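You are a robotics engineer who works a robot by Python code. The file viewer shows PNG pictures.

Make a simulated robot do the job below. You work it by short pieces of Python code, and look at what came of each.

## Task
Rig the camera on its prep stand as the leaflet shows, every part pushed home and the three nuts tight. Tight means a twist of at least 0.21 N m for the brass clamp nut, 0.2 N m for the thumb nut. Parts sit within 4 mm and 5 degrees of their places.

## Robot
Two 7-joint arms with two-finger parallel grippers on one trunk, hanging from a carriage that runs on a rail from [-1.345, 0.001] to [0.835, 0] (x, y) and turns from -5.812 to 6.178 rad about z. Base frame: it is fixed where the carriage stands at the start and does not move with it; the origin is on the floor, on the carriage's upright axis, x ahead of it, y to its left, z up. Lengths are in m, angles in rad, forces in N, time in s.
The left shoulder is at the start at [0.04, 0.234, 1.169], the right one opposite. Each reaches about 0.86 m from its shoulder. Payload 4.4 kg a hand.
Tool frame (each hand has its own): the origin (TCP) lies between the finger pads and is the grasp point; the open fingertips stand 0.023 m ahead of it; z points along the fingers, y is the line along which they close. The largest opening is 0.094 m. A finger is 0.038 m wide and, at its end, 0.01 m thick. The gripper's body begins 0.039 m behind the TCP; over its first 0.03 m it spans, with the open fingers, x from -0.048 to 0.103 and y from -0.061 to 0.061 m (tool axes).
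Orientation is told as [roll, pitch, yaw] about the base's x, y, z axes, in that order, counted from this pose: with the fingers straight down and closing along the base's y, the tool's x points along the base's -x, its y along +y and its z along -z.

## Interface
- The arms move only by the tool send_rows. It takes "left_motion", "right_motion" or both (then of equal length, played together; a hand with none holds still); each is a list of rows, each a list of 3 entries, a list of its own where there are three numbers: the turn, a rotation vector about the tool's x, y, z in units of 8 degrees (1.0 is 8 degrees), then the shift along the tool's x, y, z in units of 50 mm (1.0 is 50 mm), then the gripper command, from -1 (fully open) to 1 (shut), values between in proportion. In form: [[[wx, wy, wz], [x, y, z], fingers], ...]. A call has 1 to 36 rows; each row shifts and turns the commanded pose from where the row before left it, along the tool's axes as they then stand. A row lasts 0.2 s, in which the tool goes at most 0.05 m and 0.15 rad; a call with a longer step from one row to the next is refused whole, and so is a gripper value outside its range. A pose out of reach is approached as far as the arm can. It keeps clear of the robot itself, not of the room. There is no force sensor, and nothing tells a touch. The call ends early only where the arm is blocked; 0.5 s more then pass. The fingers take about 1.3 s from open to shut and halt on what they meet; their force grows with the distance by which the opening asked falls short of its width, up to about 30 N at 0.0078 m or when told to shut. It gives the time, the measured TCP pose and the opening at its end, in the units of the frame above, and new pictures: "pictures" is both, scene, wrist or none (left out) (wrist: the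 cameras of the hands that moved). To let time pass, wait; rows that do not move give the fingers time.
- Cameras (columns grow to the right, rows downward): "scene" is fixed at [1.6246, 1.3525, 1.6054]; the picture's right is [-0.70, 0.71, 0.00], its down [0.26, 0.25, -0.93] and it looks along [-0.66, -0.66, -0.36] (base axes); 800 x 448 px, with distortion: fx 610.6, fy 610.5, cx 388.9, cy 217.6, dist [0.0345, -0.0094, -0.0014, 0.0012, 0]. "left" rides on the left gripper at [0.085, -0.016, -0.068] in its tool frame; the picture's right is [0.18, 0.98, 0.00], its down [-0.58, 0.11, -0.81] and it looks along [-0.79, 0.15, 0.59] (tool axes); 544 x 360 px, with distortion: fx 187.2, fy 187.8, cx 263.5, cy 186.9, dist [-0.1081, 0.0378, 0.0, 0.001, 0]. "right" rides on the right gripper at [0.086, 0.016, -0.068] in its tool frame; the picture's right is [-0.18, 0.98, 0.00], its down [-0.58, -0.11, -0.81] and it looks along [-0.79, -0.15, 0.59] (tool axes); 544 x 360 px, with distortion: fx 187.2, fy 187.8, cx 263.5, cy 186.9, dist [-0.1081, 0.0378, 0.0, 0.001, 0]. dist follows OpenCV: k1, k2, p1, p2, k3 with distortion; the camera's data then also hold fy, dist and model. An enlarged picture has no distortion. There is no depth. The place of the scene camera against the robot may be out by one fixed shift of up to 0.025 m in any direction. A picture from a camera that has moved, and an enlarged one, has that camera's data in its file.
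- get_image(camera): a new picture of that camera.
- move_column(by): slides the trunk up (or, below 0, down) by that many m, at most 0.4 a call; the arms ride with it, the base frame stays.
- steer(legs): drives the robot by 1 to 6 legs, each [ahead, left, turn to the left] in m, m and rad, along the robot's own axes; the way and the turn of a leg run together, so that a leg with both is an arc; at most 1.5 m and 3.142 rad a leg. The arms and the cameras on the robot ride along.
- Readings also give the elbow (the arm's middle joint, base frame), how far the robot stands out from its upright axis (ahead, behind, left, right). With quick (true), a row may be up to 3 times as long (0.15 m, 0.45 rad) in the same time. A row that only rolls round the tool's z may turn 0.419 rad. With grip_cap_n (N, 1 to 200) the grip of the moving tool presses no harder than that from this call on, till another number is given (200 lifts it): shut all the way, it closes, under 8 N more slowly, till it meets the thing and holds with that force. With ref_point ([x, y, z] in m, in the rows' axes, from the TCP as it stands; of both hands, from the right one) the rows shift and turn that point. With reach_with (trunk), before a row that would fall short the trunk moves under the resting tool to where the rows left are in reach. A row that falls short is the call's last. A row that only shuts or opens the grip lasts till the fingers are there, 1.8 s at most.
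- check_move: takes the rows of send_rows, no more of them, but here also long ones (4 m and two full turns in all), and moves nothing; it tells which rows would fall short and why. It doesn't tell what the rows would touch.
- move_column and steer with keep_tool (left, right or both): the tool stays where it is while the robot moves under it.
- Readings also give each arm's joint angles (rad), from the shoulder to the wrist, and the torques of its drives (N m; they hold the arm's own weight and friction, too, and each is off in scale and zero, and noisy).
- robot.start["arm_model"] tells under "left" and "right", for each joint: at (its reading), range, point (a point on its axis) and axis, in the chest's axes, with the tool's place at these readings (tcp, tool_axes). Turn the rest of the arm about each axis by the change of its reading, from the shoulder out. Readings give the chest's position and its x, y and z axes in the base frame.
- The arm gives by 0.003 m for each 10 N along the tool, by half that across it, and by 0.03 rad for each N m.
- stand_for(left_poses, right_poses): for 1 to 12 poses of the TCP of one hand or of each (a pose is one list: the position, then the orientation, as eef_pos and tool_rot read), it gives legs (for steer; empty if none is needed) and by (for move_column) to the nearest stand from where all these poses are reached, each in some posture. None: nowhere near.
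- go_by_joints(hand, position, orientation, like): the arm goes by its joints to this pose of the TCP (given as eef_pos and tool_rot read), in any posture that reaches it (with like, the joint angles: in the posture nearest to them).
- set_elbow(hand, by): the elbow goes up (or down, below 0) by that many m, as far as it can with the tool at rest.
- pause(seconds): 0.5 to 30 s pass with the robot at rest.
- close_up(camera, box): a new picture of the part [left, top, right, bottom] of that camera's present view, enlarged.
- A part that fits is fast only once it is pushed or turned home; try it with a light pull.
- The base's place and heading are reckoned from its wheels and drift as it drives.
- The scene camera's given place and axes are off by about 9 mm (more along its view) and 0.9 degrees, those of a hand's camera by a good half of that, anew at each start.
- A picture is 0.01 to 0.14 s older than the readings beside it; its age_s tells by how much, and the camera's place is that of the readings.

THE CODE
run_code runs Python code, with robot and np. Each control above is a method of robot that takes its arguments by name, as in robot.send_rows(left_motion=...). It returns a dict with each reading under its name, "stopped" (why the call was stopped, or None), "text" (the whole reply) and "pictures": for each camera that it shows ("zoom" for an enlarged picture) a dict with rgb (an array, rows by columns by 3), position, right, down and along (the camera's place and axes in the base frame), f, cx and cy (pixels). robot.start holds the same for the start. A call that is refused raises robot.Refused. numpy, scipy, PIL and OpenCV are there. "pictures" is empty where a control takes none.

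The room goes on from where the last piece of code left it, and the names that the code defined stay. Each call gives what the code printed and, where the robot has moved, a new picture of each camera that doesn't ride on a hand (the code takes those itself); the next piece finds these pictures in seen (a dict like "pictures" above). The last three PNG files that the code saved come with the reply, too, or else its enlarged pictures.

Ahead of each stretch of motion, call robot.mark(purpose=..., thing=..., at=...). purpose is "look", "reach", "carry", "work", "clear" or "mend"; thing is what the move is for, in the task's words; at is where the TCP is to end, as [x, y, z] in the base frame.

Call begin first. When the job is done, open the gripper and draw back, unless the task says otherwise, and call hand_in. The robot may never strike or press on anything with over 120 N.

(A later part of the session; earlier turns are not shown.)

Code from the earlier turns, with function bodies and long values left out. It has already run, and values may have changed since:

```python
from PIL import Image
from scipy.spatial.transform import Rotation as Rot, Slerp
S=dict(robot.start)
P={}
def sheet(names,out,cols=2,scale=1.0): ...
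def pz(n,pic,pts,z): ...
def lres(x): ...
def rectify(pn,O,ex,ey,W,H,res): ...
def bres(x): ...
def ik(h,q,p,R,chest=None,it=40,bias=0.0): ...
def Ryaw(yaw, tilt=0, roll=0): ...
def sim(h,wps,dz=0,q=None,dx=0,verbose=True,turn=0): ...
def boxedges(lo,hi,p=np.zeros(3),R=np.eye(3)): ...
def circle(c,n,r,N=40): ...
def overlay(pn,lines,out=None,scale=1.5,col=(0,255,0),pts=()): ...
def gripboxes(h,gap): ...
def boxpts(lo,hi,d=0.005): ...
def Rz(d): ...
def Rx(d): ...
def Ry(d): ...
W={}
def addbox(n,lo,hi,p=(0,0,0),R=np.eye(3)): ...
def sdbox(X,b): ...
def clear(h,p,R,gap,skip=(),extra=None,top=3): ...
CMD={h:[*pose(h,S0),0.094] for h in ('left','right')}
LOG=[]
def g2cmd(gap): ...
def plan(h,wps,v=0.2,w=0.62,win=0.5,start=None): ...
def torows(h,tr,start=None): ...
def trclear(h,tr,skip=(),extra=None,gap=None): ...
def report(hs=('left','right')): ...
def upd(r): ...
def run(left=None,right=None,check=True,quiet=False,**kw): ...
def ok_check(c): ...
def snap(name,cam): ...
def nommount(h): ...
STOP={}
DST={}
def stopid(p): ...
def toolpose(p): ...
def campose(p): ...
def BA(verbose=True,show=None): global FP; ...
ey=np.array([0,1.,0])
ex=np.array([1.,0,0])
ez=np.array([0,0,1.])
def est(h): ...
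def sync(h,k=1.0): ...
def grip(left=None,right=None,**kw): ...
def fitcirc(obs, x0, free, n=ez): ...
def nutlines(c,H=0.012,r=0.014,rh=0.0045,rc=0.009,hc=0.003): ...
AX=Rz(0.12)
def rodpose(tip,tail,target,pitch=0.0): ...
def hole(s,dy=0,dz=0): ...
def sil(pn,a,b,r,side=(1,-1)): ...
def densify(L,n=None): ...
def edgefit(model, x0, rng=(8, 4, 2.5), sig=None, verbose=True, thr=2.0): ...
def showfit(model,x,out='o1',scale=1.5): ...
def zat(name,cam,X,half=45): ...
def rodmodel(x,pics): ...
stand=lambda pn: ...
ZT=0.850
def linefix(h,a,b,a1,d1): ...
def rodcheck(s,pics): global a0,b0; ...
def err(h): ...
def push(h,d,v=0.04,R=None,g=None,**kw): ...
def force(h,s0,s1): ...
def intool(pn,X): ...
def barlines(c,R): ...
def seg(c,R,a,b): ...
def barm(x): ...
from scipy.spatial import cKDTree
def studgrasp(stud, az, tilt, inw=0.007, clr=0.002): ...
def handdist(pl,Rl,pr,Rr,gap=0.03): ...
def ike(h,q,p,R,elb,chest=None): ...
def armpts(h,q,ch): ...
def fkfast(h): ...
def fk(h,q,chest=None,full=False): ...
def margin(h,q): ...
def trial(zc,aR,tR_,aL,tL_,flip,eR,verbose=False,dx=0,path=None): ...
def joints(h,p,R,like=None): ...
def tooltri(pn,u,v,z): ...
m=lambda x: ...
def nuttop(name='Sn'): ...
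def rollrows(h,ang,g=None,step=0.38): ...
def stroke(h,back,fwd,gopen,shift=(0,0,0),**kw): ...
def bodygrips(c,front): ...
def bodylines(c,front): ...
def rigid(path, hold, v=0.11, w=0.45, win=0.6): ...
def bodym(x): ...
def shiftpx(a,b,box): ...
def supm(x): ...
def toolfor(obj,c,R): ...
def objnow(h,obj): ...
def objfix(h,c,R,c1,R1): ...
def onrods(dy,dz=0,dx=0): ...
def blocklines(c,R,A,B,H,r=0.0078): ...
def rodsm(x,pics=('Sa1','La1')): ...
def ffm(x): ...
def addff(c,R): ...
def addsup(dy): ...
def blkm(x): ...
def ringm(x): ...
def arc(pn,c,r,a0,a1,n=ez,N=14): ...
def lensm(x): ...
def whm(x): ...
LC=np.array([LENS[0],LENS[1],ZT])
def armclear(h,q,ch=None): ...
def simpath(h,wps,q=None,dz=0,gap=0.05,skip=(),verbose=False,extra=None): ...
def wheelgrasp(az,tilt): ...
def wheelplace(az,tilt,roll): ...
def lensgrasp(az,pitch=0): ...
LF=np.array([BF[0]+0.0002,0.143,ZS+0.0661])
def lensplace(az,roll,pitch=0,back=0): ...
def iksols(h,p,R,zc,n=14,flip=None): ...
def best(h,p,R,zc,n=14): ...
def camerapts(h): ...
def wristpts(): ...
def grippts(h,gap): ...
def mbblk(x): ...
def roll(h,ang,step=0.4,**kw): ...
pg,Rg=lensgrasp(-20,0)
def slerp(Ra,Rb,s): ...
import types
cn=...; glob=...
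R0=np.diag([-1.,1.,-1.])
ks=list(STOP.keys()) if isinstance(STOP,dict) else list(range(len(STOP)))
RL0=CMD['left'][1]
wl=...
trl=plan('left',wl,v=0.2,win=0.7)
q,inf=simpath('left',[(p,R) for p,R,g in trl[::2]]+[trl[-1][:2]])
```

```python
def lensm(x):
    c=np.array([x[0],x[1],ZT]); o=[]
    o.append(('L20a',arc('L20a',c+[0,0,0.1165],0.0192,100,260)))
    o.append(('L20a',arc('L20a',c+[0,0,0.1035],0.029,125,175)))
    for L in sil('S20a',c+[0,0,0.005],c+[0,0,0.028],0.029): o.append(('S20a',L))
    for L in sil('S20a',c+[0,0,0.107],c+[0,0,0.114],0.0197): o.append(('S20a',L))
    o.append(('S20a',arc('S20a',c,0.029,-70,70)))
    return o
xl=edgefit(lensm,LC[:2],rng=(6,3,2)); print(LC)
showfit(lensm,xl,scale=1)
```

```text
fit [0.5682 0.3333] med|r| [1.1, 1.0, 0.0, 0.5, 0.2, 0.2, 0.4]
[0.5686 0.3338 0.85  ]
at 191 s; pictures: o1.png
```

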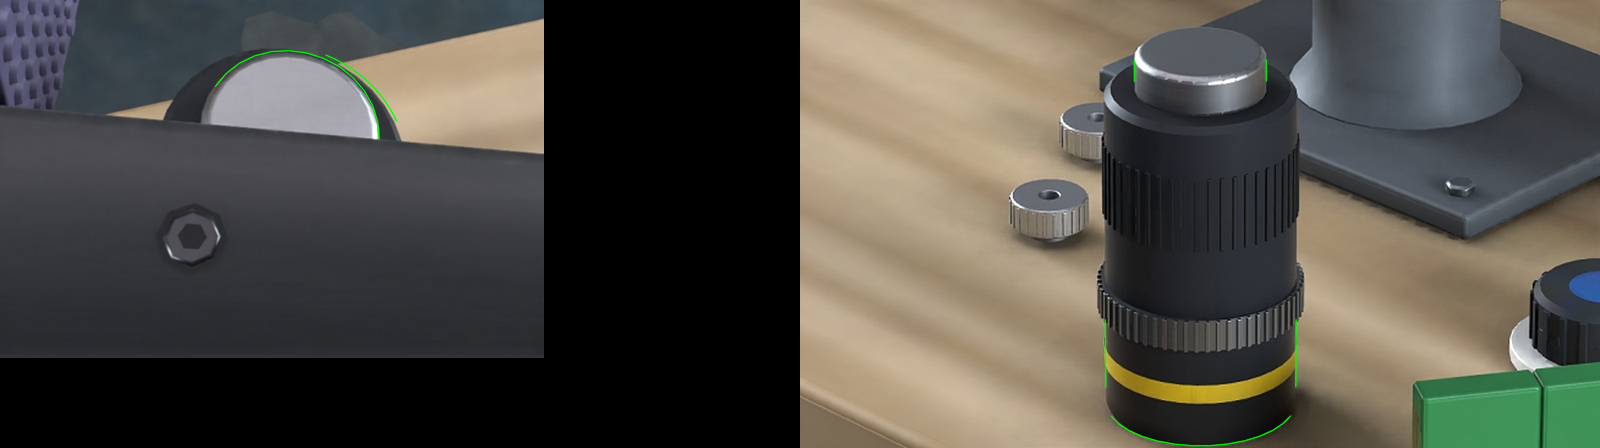

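```python
LC=np.array([0.5684,0.3335,ZT]); addbox('lens',(-0.029,-0.029,0),(0.029,0.029,0.117),LC)
pg,Rg=lensgrasp(-20,0)
sync('left')
trl=plan('left',[dict(p=pg+[0,0,0.05],R=Rg,v=0.12),dict(p=pg,v=0.07)],win=0.4)
print(trclear('left',trl,skip=('lens',)))
run(left=trl)
zat('a','scene',LC+[-0.08,0.03,0.07],70); zat('L21a','left',LC+[0,0,0.1],90)
sheet(['a','L21a'],'o1'); print(est('left'))
```

```text
sync left [-0.7 -1.6  0.8] [ 3.6 -0.1 -3.9]
[(9.0, 'wheel2', 8, [-0.049, -0.017, -0.082]), (23.0, 'slab', 5, [-0.003, 0.05, -0.15]), (28.0, 'wheel', 8, [-0.049, -0.017, -0.082]), (31.0, 'table', 8, [-0.052, -0.007, -0.162])]
t 193.3 rows 9
left p [0.5546 0.3392 0.9319] err mm [ 0.3  0.6 -0.1] rot mrad [ 3.6 -3.1  1.5] gap 0.0798 
   q [0.848, 0.632, -2.138, 0.948, -1.401, -1.141, -0.08] tq [13.95, 6.73, 2.68, -0.6, 0.05, -1.21, 0.25] elb [0.2667, 0.4338, 1.2278]
(array([0.5543, 0.3385, 0.9317]), array([[-0.0026, -0.3405,  0.9402],
       [-0.0033, -0.9402, -0.3405],
       [ 1.    , -0.004 ,  0.0013]]))
at 193 s; pictures: scene, o1.png
```

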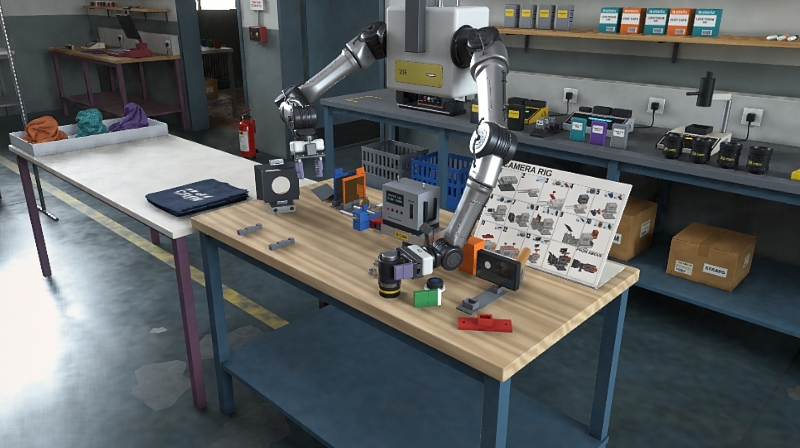

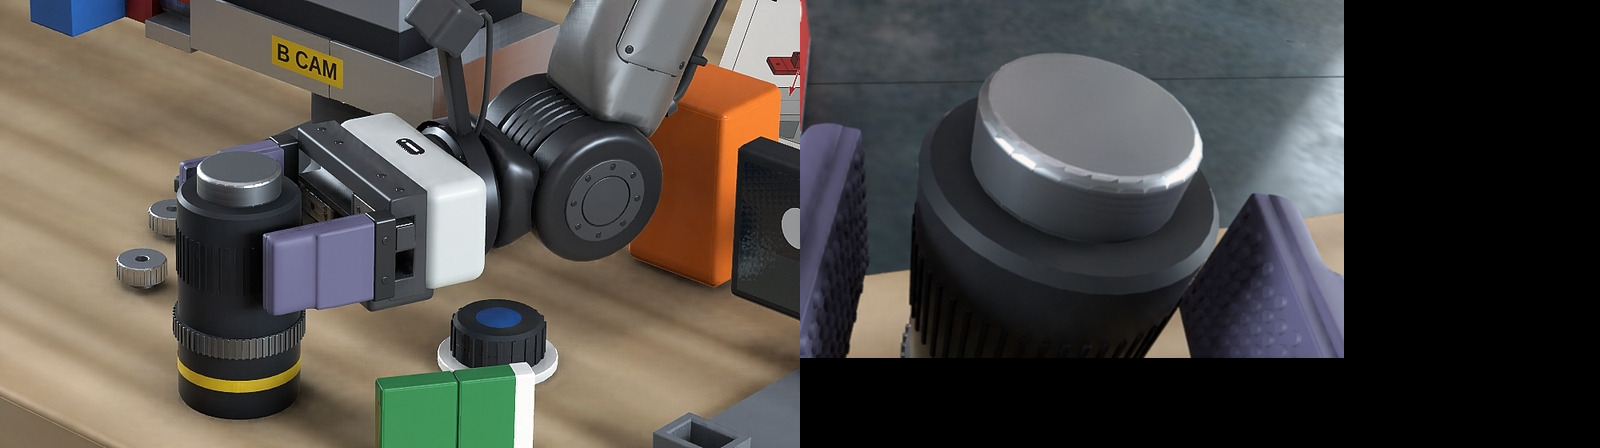

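```python
grip(left=0.0)
zat('L22a','left',LC+[0,0,0.1],90); zat('S22a','scene',LC+[0,0,0.06],45)
def lensm2(x,pl='L22a',ps='S22a'):
    c=np.array([x[0],x[1],ZT+x[2]]); o=[]
    o.append((pl,arc(pl,c+[0,0,0.1054],0.0197,-60,60)))
    o.append((pl,arc(pl,c+[0,0,0.117],0.0185,130,230)))
    for L in sil(pl,c+[0,0,0.107],c+[0,0,0.115],0.0197): o.append((pl,L))
    for L in sil(ps,c+[0,0,0.005],c+[0,0,0.028],0.029): o.append((ps,L))
    for L in sil(ps,c+[0,0,0.107],c+[0,0,0.114],0.0197): o.append((ps,L))
    o.append((ps,arc(ps,c,0.029,-70,70)))
    return o
xl=edgefit(lensm2,np.r_[LC[:2],0],rng=(6,3,2)); showfit(lensm2,xl,scale=1)
tp,tR_=est('left'); print(tp,tR_.T@(np.array([xl[0],xl[1],ZT+0.1054])-tp))
```

```text
grip t 194.7 None 0.0566 0.048
fit [ 0.5681  0.3333 -0.0004] med|r| [1.0, 0.2, 0.2, 0.3, 0.1, 0.5, 0.5, 0.5, 1.2]
[0.5543 0.3383 0.9317] [ 0.0237 -0.0001  0.0147]
at 195 s; pictures: scene, o1.png
```

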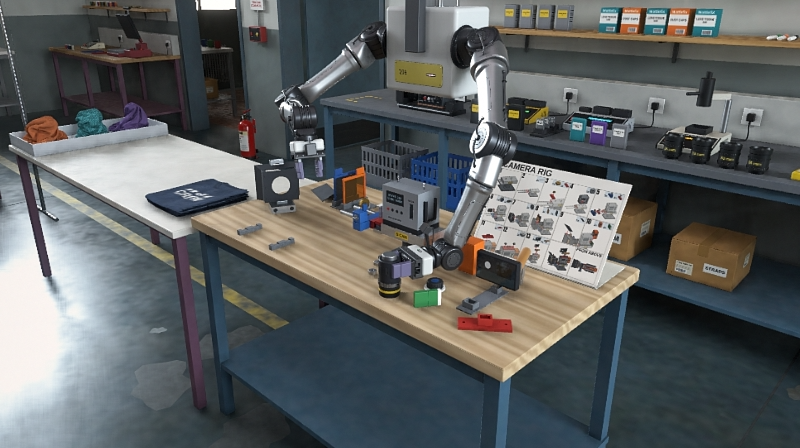

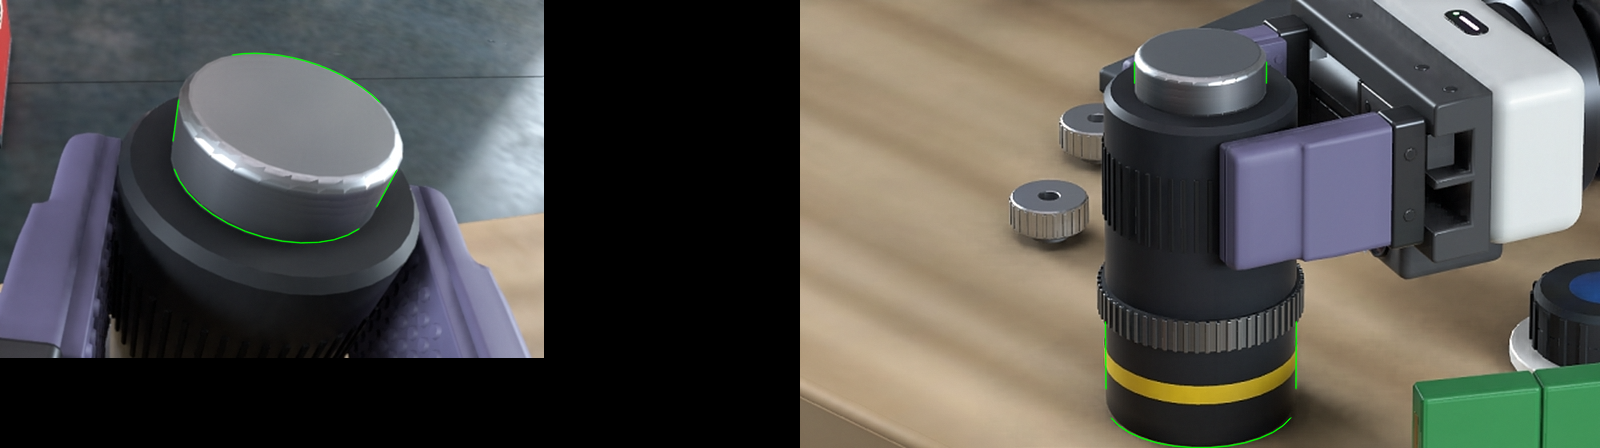

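```python
tp,tR_=est('left')
Ro=np.array([np.cross(np.cross(ez,tR_[:,2]),ez),np.cross(ez,tR_[:,2]),ez]).T; Ro/=np.linalg.norm(Ro,axis=0)
LOBJ=(tR_.T@(np.array([xl[0],xl[1],ZT+0.1054+xl[2]/2])-tp),tR_.T@Ro); print(LOBJ)
def lensR(rl): return AX@Ry(-rl)@np.array([[0,0,-1.],[-1,0,0],[0,1,0]]).T
print(np.linalg.det(lensR(8)))
def lenspose(back,up=0,rl=8): return toolfor(LOBJ,LF-AX@ey*back+[0,0,up],lensR(rl))
print(lenspose(0),lensplace(-20,8))
th=np.linspace(0,2*np.pi,37)[:-1]
LP=np.array([[r*np.cos(a),r*np.sin(a),z] for r,z in [(0.029,z) for z in np.linspace(-0.1054,0,22)]+[(0.031,-0.073),(0.031,-0.064),(0.0197,0.006),(0.0197,0.0116)] for a in th])@LOBJ[1].T+LOBJ[0]
W.pop('lens',None)
p1,R1=lenspose(0.02,0.012)
wl=[dict(p=pg+[0,0,0.06],v=0.14),dict(p=pg+[0.005,0,0.19],R=slerp(Rg,R1,0.03)),dict(p=(0.53,0.25,1.19),R=slerp(Rg,R1,0.35)),dict(p=(0.41,0.10,1.15),R=slerp(Rg,R1,0.88)),dict(p=p1+[0,-0.003,0.05],R=R1),dict(p=p1,v=0.08)]
trl=plan('left',wl,v=0.2,w=0.6,win=0.7)
print(len(trl),trclear('left',trl,extra=LP,gap=0.058))
q,inf=simpath('left',[(p,R) for p,R,g in trl[::3]]+[trl[-1][:2]],verbose=True); print(q,inf)
print(min(handdist(p,R,*CMD['right'][:2]) for p,R,g in trl))
print(min(cKDTree(LP@R.T+p).query(grippts('right',0.048)@CMD['right'][1].T+CMD['right'][0])[0].min() for p,R,g in trl))
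```

```text
(array([ 0.0235, -0.0001,  0.0147]), array([[-0.0004, -0.0023,  1.    ],
       [ 0.    , -1.    , -0.0023],
       [ 1.    , -0.    ,  0.0004]]))
0.9999999999999997
(array([0.3638, 0.1195, 1.0427]), array([[ 0.0002,  0.9903,  0.1392],
       [ 1.    , -0.0003,  0.0007],
       [ 0.0007,  0.1392, -0.9903]])) (array([0.3638, 0.1196, 1.0431]), array([[-0.0021,  0.9903,  0.1392],
       [ 1.    ,  0.0021,  0.0003],
       [ 0.    ,  0.1392, -0.9903]]))
31 [(1.1, 'ff3', 29, [-0.022, 0.022, 0.033]), (4.6, 'table', 0, [-0.082, -0.028, 0.02]), (8.4, 'body_v', 30, [0.035, -0.017, 0.025]), (12.1, 'support2', 30, [-0.002, -0.005, 0.043])]
[0.554 0.339 0.936] [ 0.85  0.65 -2.12  0.98 -1.41 -1.13 -0.09] elb [0.27 0.44 1.23] err 0.0000 (np.float64(0.019250691928262516), 'batt')
[0.555 0.339 0.997] [ 0.96  0.81 -2.08  1.28 -1.39 -1.05 -0.24] elb [0.26 0.49 1.28] err 0.0000 (np.float64(0.03932192376971717), 'slab')
[0.557 0.335 1.099] [ 1.11  1.01 -2.    1.66 -1.22 -0.89 -0.47] elb [0.23 0.54 1.34] err 0.0000 (np.float64(0.044914574354314805), 'body_v')
[0.547 0.301 1.151] [ 1.19  1.06 -1.93  1.94 -0.69 -0.92 -0.78] elb [0.23 0.55 1.36] err 0.0000 (np.float64(0.045853321880416235), 'bstudR')
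[0.531 0.258 1.181] [ 1.25  0.99 -1.85  2.12 -0.2  -1.17 -0.9 ] elb [0.26 0.53 1.37] err 0.0000 (np.float64(0.09387746916296674), 'bstudR')
[0.501 0.213 1.18 ] [ 1.23  0.87 -1.76  2.2   0.14 -1.44 -0.8 ] elb [0.29 0.5  1.36] err 0.0000 (np.float64(0.12507345673588421), 'bstudF')
[0.465 0.169 1.168] [ 1.18  0.74 -1.66  2.22  0.43 -1.63 -0.59] elb [0.32 0.46 1.33] err 0.0000 (np.float64(0.14399775468560072), 'bstudF')
[0.429 0.124 1.156] [ 1.13  0.63 -1.57  2.2   0.69 -1.71 -0.33] elb [0.33 0.43 1.31] err 0.0000 (np.float64(0.15016362913329226), 'bstudR')
[0.385 0.098 1.123] [ 1.    0.59 -1.49  2.19  0.83 -1.68 -0.11] elb [0.32 0.42 1.27] err 0.0000 (np.float64(0.12108580605917091), 'bstudR')
[0.364 0.098 1.074] [ 0.87  0.61 -1.48  2.14  0.78 -1.6  -0.08] elb [0.29 0.42 1.24] err 0.0000 (np.float64(0.08848265031142294), 'bstudF')
[0.364 0.099 1.055] [ 0.84  0.6  -1.49  2.1   0.74 -1.56 -0.1 ] elb [0.29 0.42 1.23] err 0.0000 (np.float64(0.07201751011069195), 'bstudF')
[0.364 0.099 1.055] [ 0.84  0.6  -1.49  2.1   0.74 -1.56 -0.1 ] elb [0.29 0.42 1.23] err 0.0000 (np.float64(0.07205633710626604), 'bstudF')
[ 0.8412  0.6049 -1.4939  2.1027  0.7435 -1.5597 -0.097 ] {'err': 0.0, 'lim': 0.29, 'j6': 0.88, 'arm': (0.019, 'batt'), 'trav': 9.0}
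0.11512148362857332
0.0772859991409866
at 195 s; pictures: none, as the robot has not moved
```

```python
zat('R21a','right',LF,45); zat('R21b','right',onrods(-0.075,0.06,0.03),50); zat('S21g','scene',onrods(-0.075,0.06,0.045),20); zat('R21c','right',LF+[0,-0.04,-0.01],75)
def ringm(x):
    c=LF+[x[0],0,x[1]]; n=AX@ey
    return [('R21a',circle(c,n,x[2])),('R21a',circle(c,n,x[3]))]
xr_=edgefit(ringm,[0,0,0.030,0.0215],rng=(6,3,2))
def gearm(x):
    c=np.array([x[0],x[1],x[2]]); n=AX@ey
    return [('R21b',circle(c,n,x[3])),('S21g',circle(c+n*x[4],n,x[3]))]
xg=[0.411,0.071,1.009,0.018,0.008]
ims=[overlay('R21a',[L for _,L in ringm(xr_)],None,1),overlay('R21b',[gearm(xg)[0][1]],None,1),overlay('S21g',[gearm(xg)[1][1]],None,1),P['R21c']['rgb']]
def mos(ims,out='o1',cols=2):
    H=max(i.shape[0] for i in ims);Wd=max(i.shape[1] for i in ims); rows=(len(ims)+cols-1)//cols
    M=np.zeros((H*rows,Wd*cols,3),np.uint8)
    for k,i in enumerate(ims): M[(k//cols)*H:(k//cols)*H+i.shape[0],(k%cols)*Wd:(k%cols)*Wd+i.shape[1]]=i
    Image.fromarray(M).save(out+'.png')
mos(ims)
```

```text
fit [-0.0007  0.0011  0.0294  0.0214] med|r| [0.2, 0.0]
at 195 s; pictures: o1.png
```

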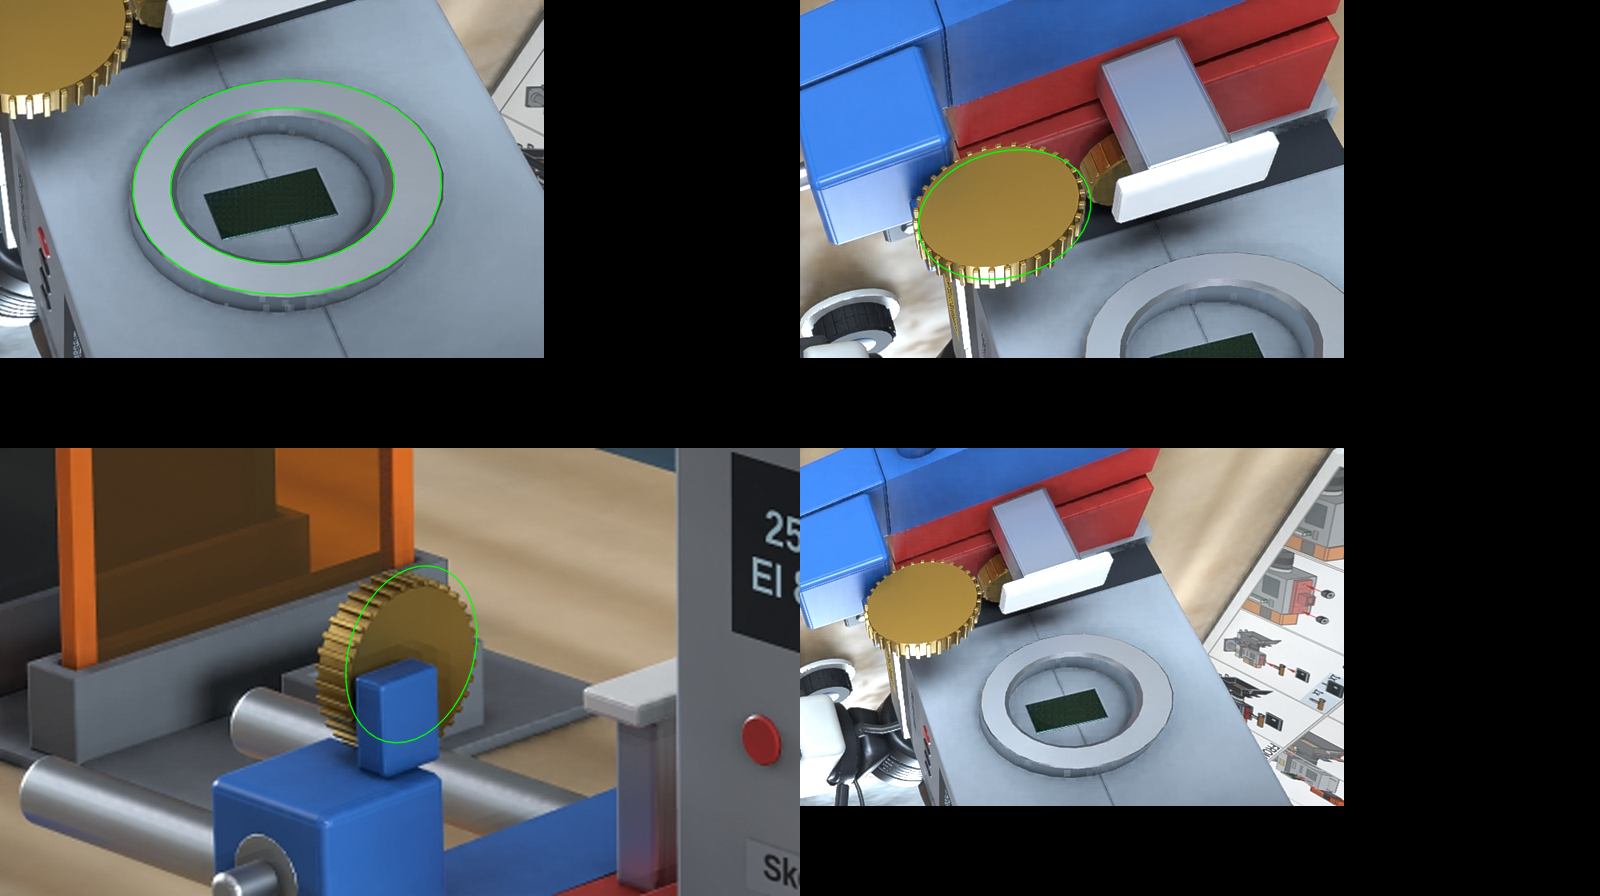

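```python
p1,R1=lenspose(0.017,0.005)
wl=[dict(p=pg+[0,0,0.06],v=0.14),dict(p=pg+[0.005,0,0.19],R=slerp(Rg,R1,0.03)),dict(p=(0.53,0.25,1.19),R=slerp(Rg,R1,0.35)),dict(p=(0.41,0.10,1.15),R=slerp(Rg,R1,0.88)),dict(p=p1+[0,-0.004,0.055],R=R1),dict(p=p1,v=0.07)]
trl=plan('left',wl,v=0.2,w=0.6,win=0.7)
robot.mark(purpose='carry',thing='lens',at=lenspose(0)[0].tolist())
run(left=trl)
c_,R_=objnow('left',LOBJ); print('lens',c_,R_[:,2])
zat('R22a','right',LF+[0,-0.06,0],70); zat('S22b','scene',LF+[0,-0.06,0],38); zat('L22b','left',c_,90)
def lensm3(x,pr_='R22a',ps='S22b',pl='L22b',base=None):
    c0,R0_=base or (c_,R_)
    c=c0+x[:3]; n=Rot.from_rotvec([x[3],0,x[4]]).as_matrix()@R0_[:,2]; o=[]
    for L in sil(pr_,c-n*0.10,c-n*0.078,0.029): o.append((pr_,L))
    o.append((pr_,circle(c-n*0.1054,n,0.029)))
    for L in sil(ps,c-n*0.10,c-n*0.078,0.029): o.append((ps,L))
    o.append((ps,arc(ps,c-n*0.1054,0.029,-80,80,n)))
    return o
showfit(lensm3,np.zeros(5),'o1',1.2); Image.fromarray(P['L22b']['rgb']).save('o2.png')
```

```text
t 201.3 rows 31
left p [0.3628 0.1019 1.0487] err mm [-1.1 -0.6  1. ] rot mrad [2.3 0.6 1. ] gap 0.0566 
   q [0.93, 0.611, -1.611, 2.093, 0.77, -1.489, -0.037] tq [13.95, 1.39, 5.72, 5.59, -0.33, 0.07, 0.25] elb [0.2991, 0.4221, 1.2535]
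lens [0.3651 0.1257 1.034 ] [-0.0036  1.      0.0022]
at 201 s; pictures: scene, o1.png, o2.png
```

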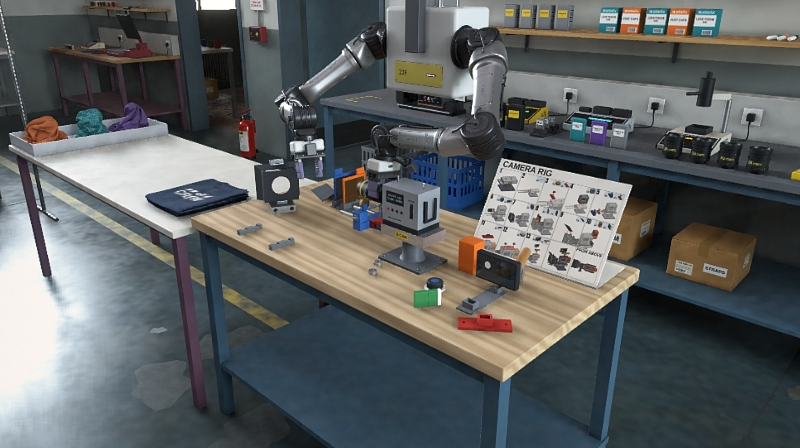

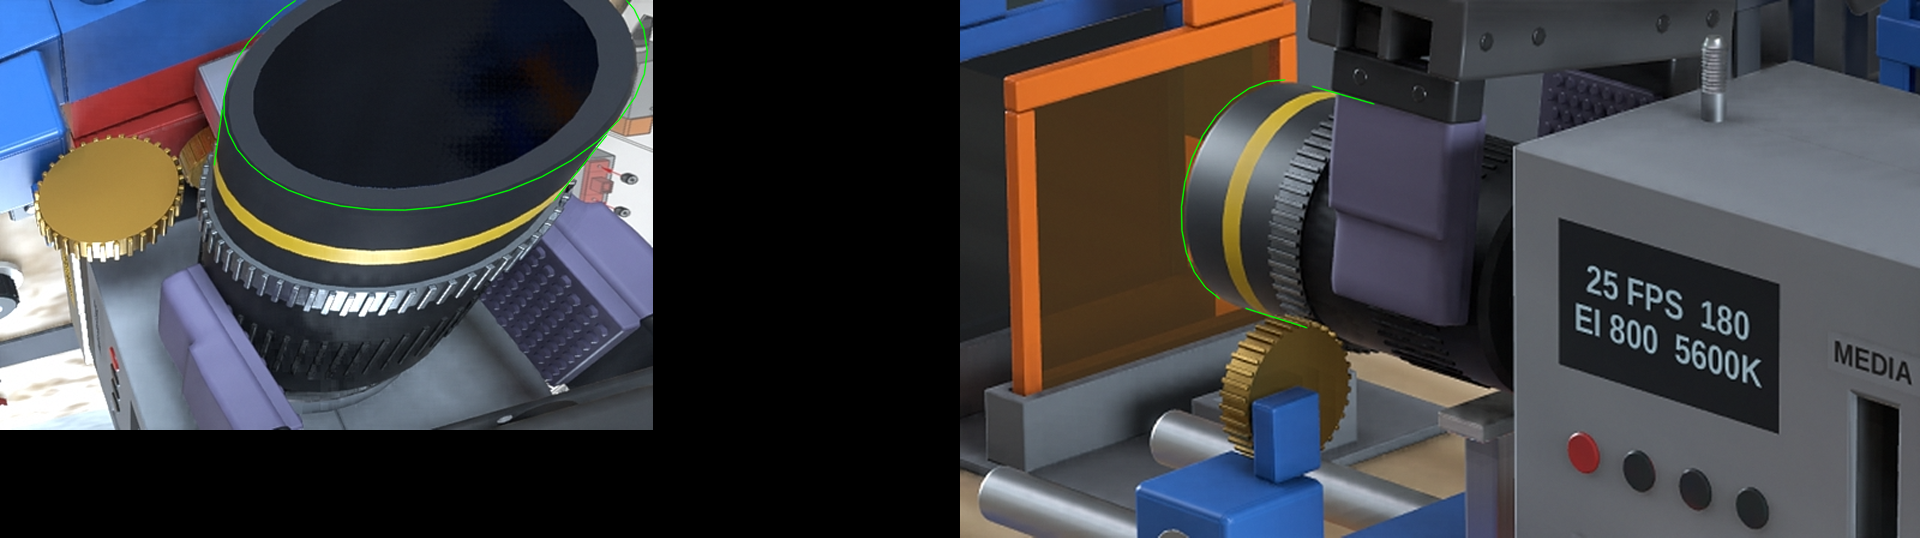

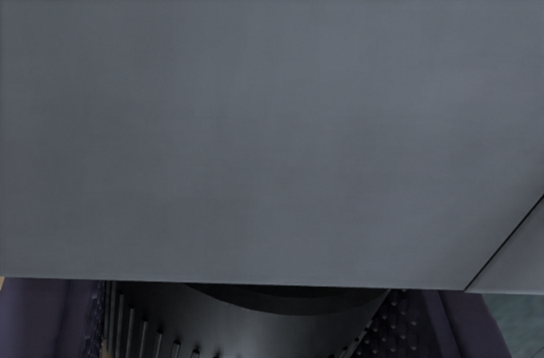

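```python
zat('R22a','right',c_+[0,-0.09,0],80)
def lensm3(x,pr_='R22a',ps='S22b'):
    c=c_+x[:3]; n=Rot.from_rotvec([x[3],0,x[4]]).as_matrix()@R_[:,2]; o=[]
    for L in sil(pr_,c-n*0.10,c-n*0.085,0.029): o.append((pr_,L))
    o.append((pr_,circle(c-n*0.1054,n,x[5])))
    for L in sil(ps,c-n*0.10,c-n*0.085,0.029): o.append((ps,L))
    o.append((ps,sil(ps,c-n*0.015,c-n*0.005,0.029)[0])); o.append((ps,sil(ps,c-n*0.015,c-n*0.005,0.029)[1]))
    o.append((ps,arc(ps,c-n*0.1054,0.0285,-80,80,n)))
    return o
xx_=edgefit(lensm3,[0,0,0,0,0,0.0235],rng=(8,4,2),sig=[0.001,0.001,0.001,0.01,0.003,0.003]); showfit(lensm3,xx_,'o1',1.2)
```

```text
fit [ 0.0001  0.0008 -0.001  -0.0101 -0.0001  0.0238] med|r| [0.3, 0.6, 0.3, 0.4, 1.3, 2.1, 0.5, 0.4]
at 201 s; pictures: o1.png
```

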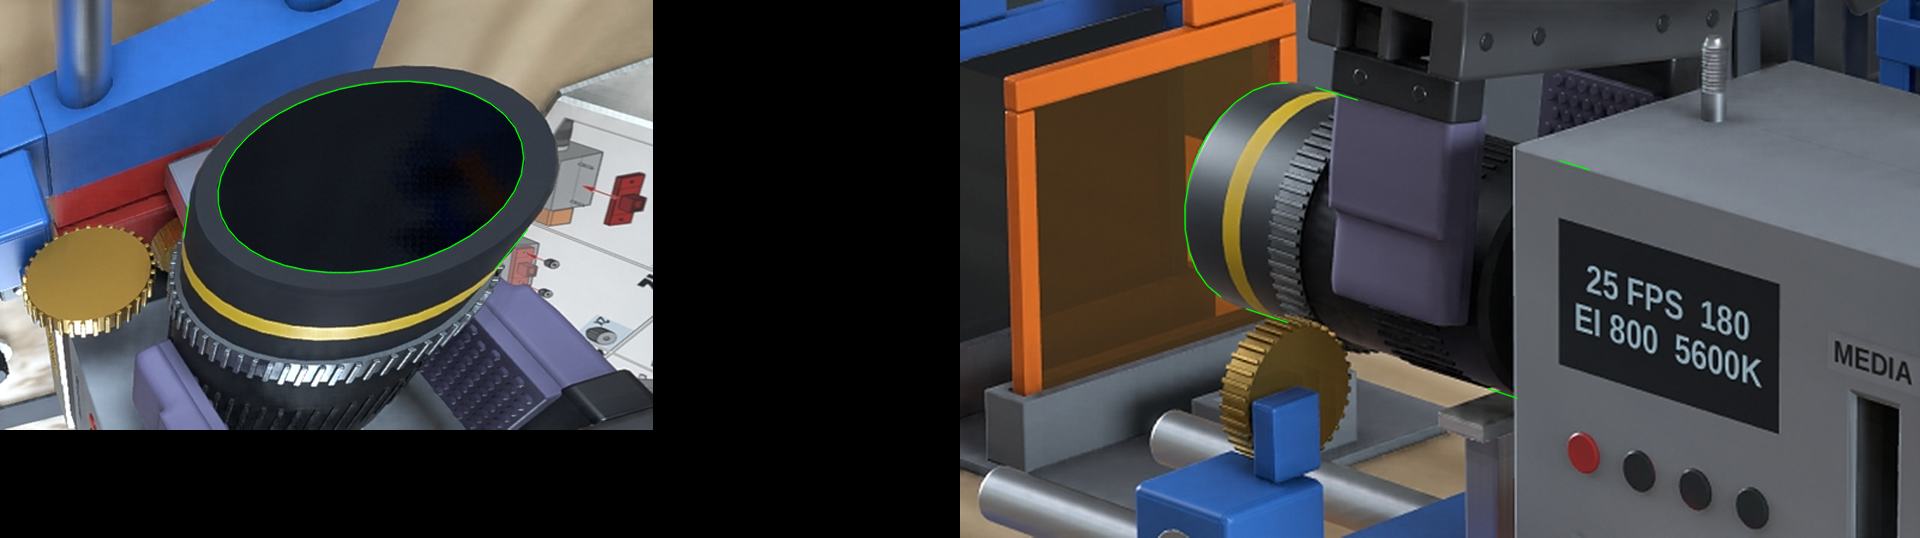

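```python
robot.mark(purpose='work',thing='lens',at=lenspose(0)[0].tolist())
tgt=LF+[-0.0003,0,0.0005]
pa,Ra=objfix('left',c_,R_,tgt-AX@ey*0.0145,lensR(8))
pb=pa+AX@ey*0.0085
s0=dict(S)
run(left=plan('left',[dict(p=pa,R=Ra,v=0.02,T=0.5),dict(p=pb,v=0.012)],win=0.3))
c2,R2=objnow('left',LOBJ); print('lens',c2,(c2-LF)*1000,R2[:,2],err('left'),force('left',s0,S))
```

```text
t 203.2 rows 8
left p [0.364  0.1104 1.0445] err mm [-0.3 -3.5  2. ] rot mrad [-11.5  -0.5   0.4] gap 0.0566 
   q [0.922, 0.641, -1.609, 2.096, 0.764, -1.454, -0.058] tq [13.43, 5.5, 5.8, 4.16, -0.45, -1.19, 0.28] elb [0.2939, 0.4355, 1.2528]
lens [0.3659 0.133  1.0294] [  0.1123 -10.0013   1.2214] [-0.0011  0.9999 -0.0141] [-0.3606 -4.1727  1.756 ] [ 0.4  8.   0.9 -0.1  0.   0. ]
at 203 s; pictures: scene
```

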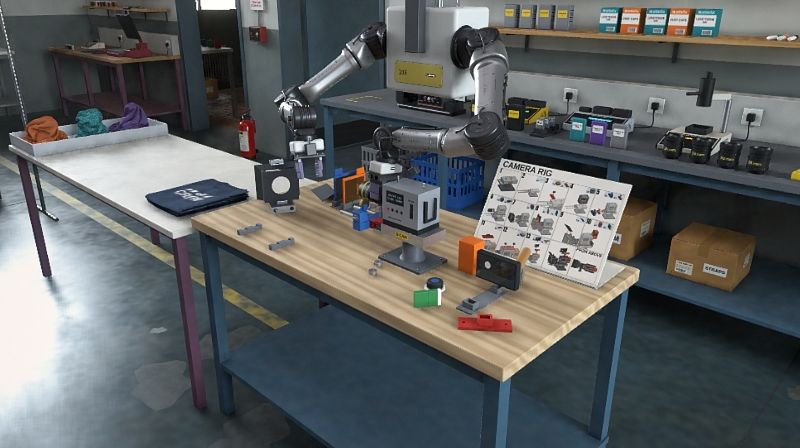

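```python
zat('R23a','right',LF+[0,-0.005,0.02],45); zat('S23b','scene',LF+[0,-0.06,0],38); zat('S23c','scene',LF+[0,-0.03,-0.025],20); zat('R23b','right',c2+[0,-0.09,0],80)
n=R2[:,2]
def lenslines(pn,c,n):
    return [circle(c-n*0.1054,n,0.0238),circle(c-n*0.0015,n,0.029)]+sil(pn,c-n*0.1054,c,0.029)
mos([overlay('R23a',[circle(LF+[xr_[0],0,xr_[1]],AX@ey,0.0294),circle(c2-n*0.0015,n,0.029)],None,1.3),overlay('S23b',lenslines('S23b',c2,n),None,1),overlay('R23b',lenslines('R23b',c2,n),None,1.3),P['S23c']['rgb']])
```

```text
at 203 s; pictures: o1.png
```

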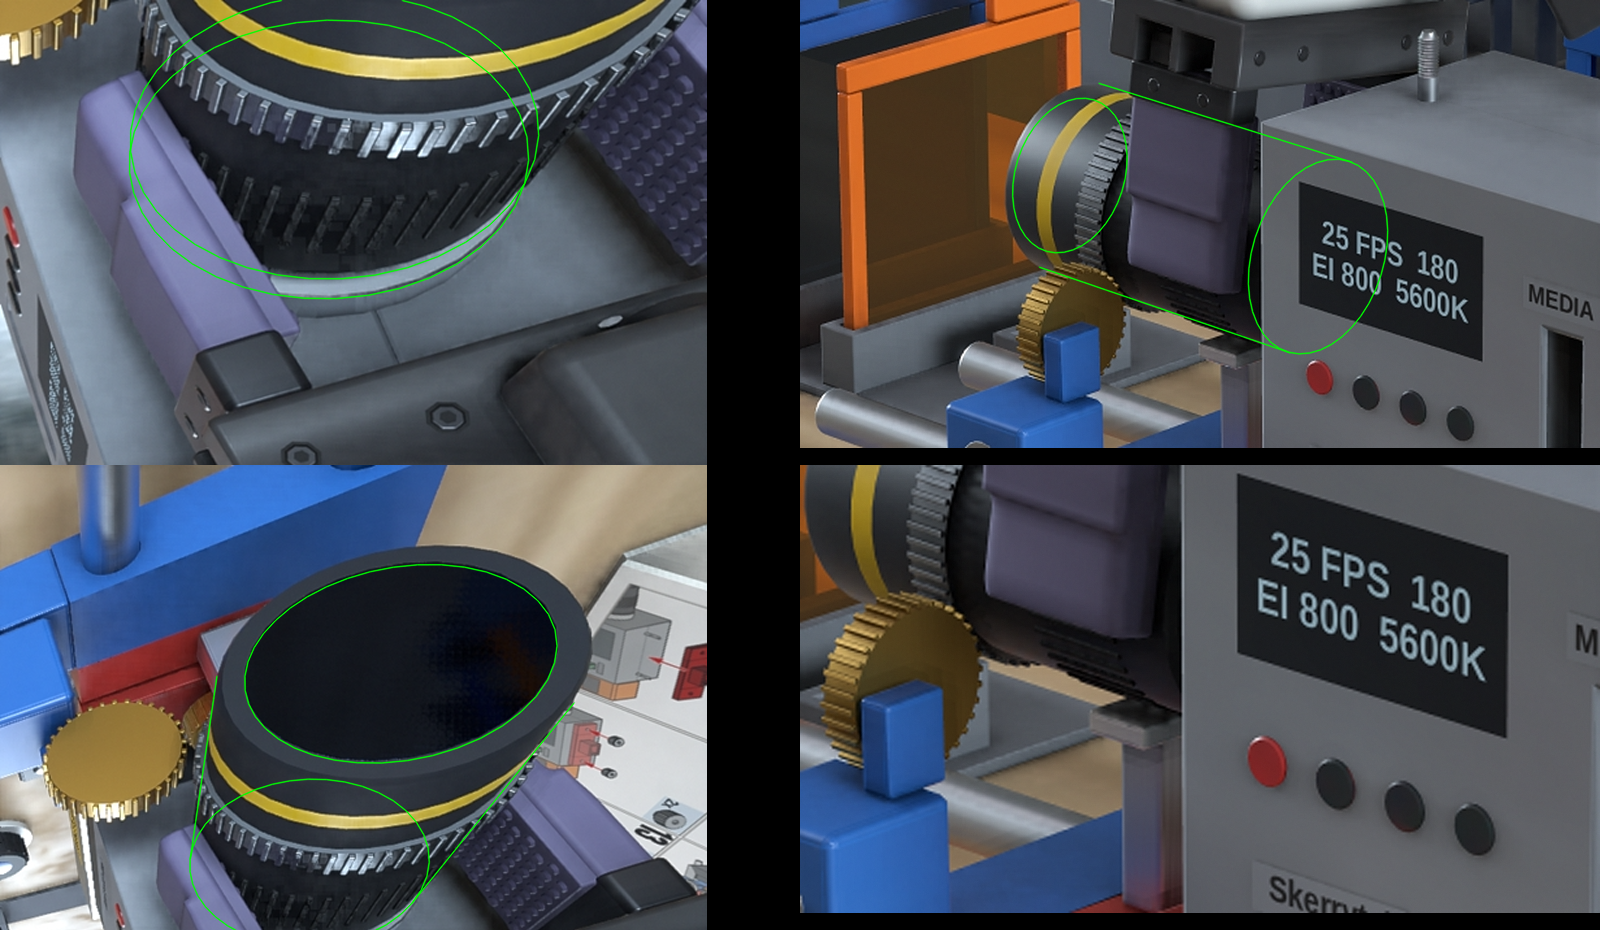

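```python
zat('R23c','right',LF+[0,-0.005,0.025],26)
def lensm4(x):
    c=c2+x[:3]; n=Rot.from_rotvec([x[3],0,x[4]]).as_matrix()@R2[:,2]; o=[]
    for L in sil('R23b',c-n*0.10,c-n*0.085,0.029): o.append(('R23b',L))
    o.append(('R23b',circle(c-n*0.1054,n,0.0238)))
    o.append(('R23c',arc('R23c',c-n*x[5],0.029,-15,60,n)))
    for L in sil('S23b',c-n*0.10,c-n*0.088,0.029): o.append(('S23b',L))
    o.append(('S23b',arc('S23b',c-n*0.1054,0.0285,-80,80,n)))
    o.append(('R23c',arc('R23c',LF+[x[6],0,x[7]],0.0294,-15,60,n)))
    return o
xx_=edgefit(lensm4,[0,0,0,0,0,0.002,xr_[0],xr_[1]],rng=(6,3,2),sig=[0.001,0.0003,0.001,0.005,0.003,0.0003,0.001,0.001]); showfit(lensm4,xx_,'o1',1.2)
print((c2+xx_[:3]-LF)*1000)
for e in LOG[-3:]: print(e['S']['left_joint torques'])
```

```text
fit [-0.0008  0.0007 -0.001  -0.0005  0.0025 -0.     -0.0012  0.0013] med|r| [0.2, 0.3, 0.2, 0.1, 0.3, 0.5, 0.4, 0.4]
[-0.6465 -9.3292  0.2121]
[13.9, 6.97, 2.83, -1.13, 0.07, -1.36, 0.25]
[13.95, 1.39, 5.72, 5.59, -0.33, 0.07, 0.25]
[13.43, 5.5, 5.8, 4.16, -0.45, -1.19, 0.28]
at 203 s; pictures: o1.png
```

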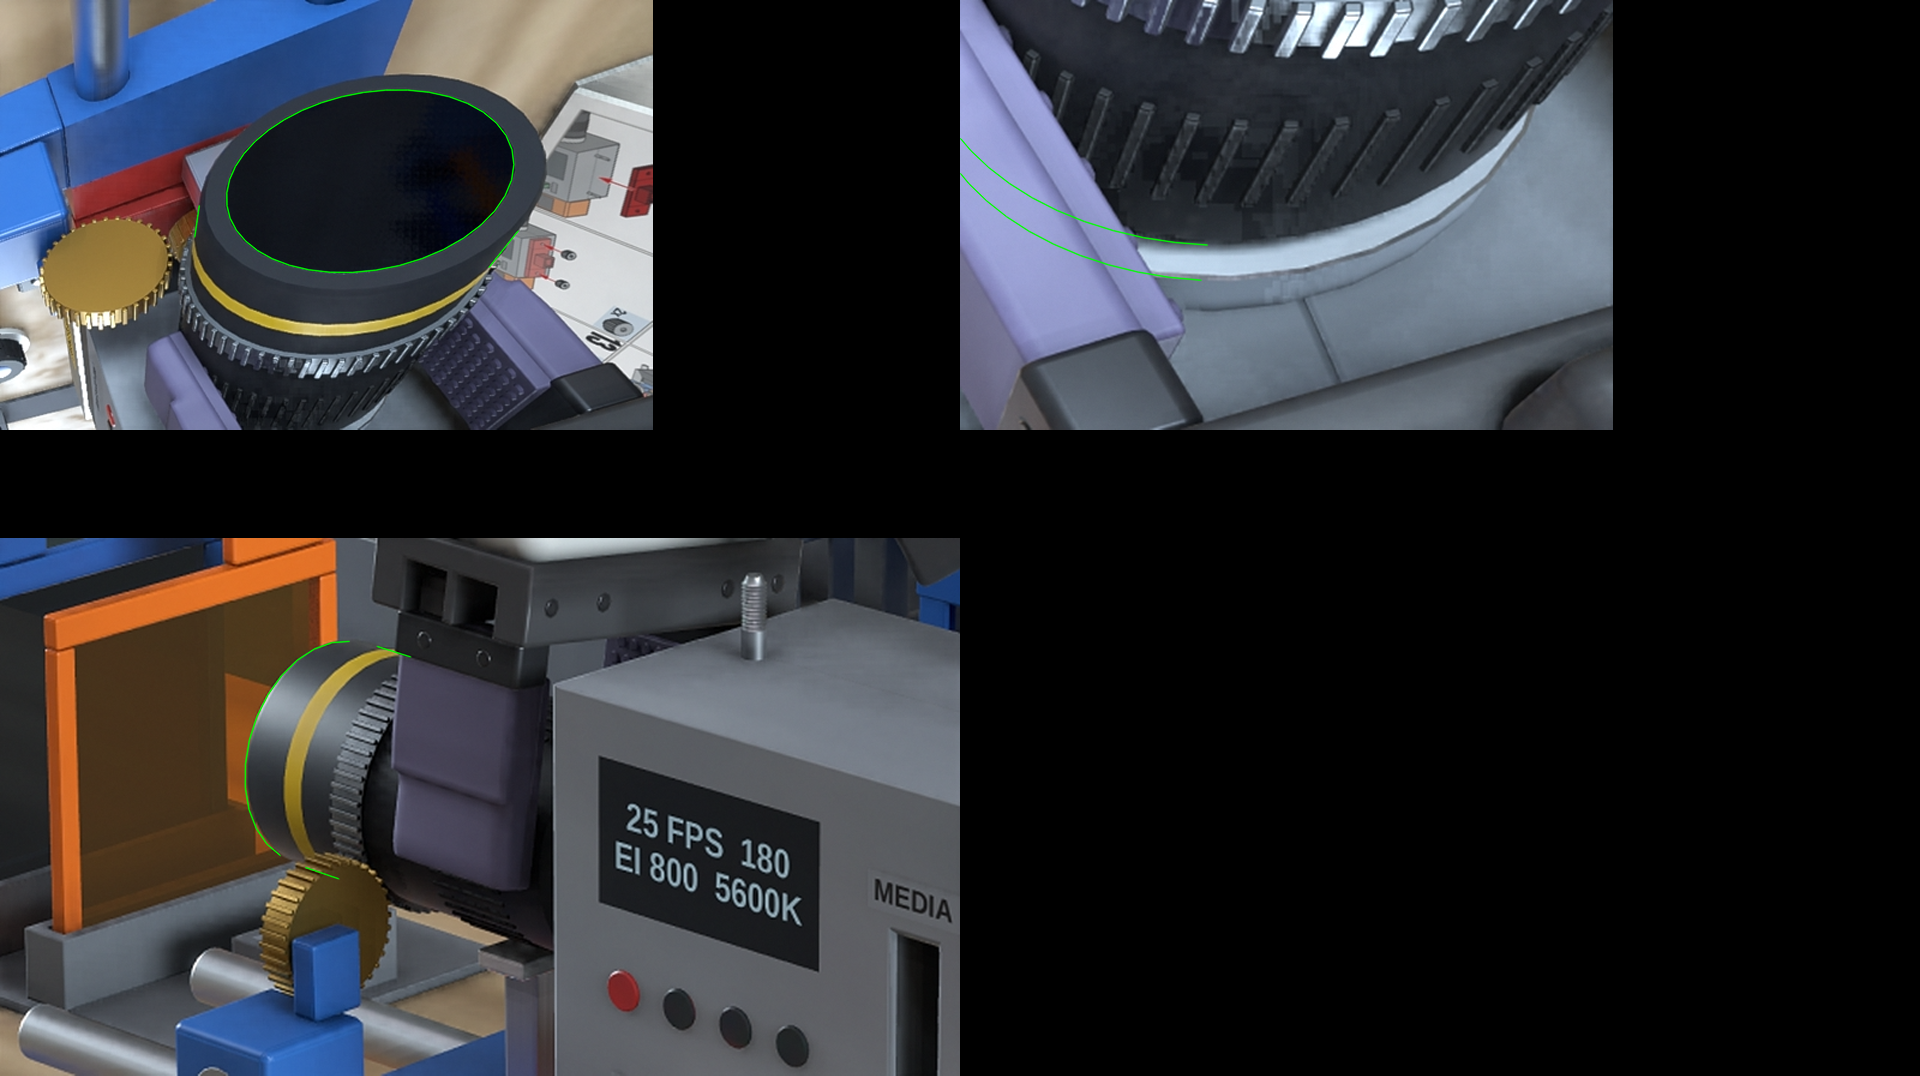

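```python
cS=np.array([xl[0],xl[1],ZT+0.1054+xl[2]])
def chm(x): return [('L22a',arc('L22a',cS-[0,0,x[0]],x[1],-45,45)),('L22a',arc('L22a',cS,x[2],-45,45)),('L22a',arc('L22a',cS+[0,0,x[3]],x[4],-50,50)),('L22a',arc('L22a',cS+[0,0,x[5]],x[6],-50,50)),('L22a',arc('L22a',cS+[0,0,x[5]],x[6],130,230))]
xc=edgefit(chm,[0.002,0.029,0.027,0.010,0.0197,0.0116,0.0182],rng=(6,3,2),sig=[0.001,0.0001,0.001,0.001,0.0001,0.001,0.001]); showfit(chm,xc,'o2',2)
def lensm4(x):
    c=c2+x[:3]; n=Rot.from_rotvec([x[3],0,x[4]]).as_matrix()@R2[:,2]; o=[]
    for L in sil('R23b',c-n*0.10,c-n*0.085,0.029): o.append(('R23b',L))
    o.append(('R23b',circle(c-n*0.1054,n,0.0238)))
    o.append(('R23c',arc('R23c',c-n*xc[0],0.029,-70,-3,n)))
    for L in sil('S23b',c-n*0.10,c-n*0.088,0.029): o.append(('S23b',L))
    o.append(('S23b',arc('S23b',c-n*0.1054,0.0285,-80,80,n)))
    o.append(('R23c',arc('R23c',LF+[x[5],0,x[6]],0.0294,-70,-3,n)))
    return o
xx_=edgefit(lensm4,[0,0,0,0,0,xr_[0],xr_[1]],rng=(6,3,2),sig=[0.001,0.0003,0.001,0.005,0.003,0.001,0.001]); showfit(lensm4,xx_,'o1',1.2)
print((c2+xx_[:3]-LF)*1000)
```

```text
fit [0.0023 0.029  0.0272 0.0101 0.0197 0.012  0.0178] med|r| [0.0, 0.0, 0.5, 0.1, 0.0]
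fit [-0.0005  0.0007 -0.0009  0.0008 -0.0003 -0.0007  0.0004] med|r| [0.2, 0.1, 0.3, 0.2, 0.3, 0.5, 0.5, 0.3]
[-0.3698 -9.3209  0.3385]
at 203 s; pictures: o2.png, o1.png
```

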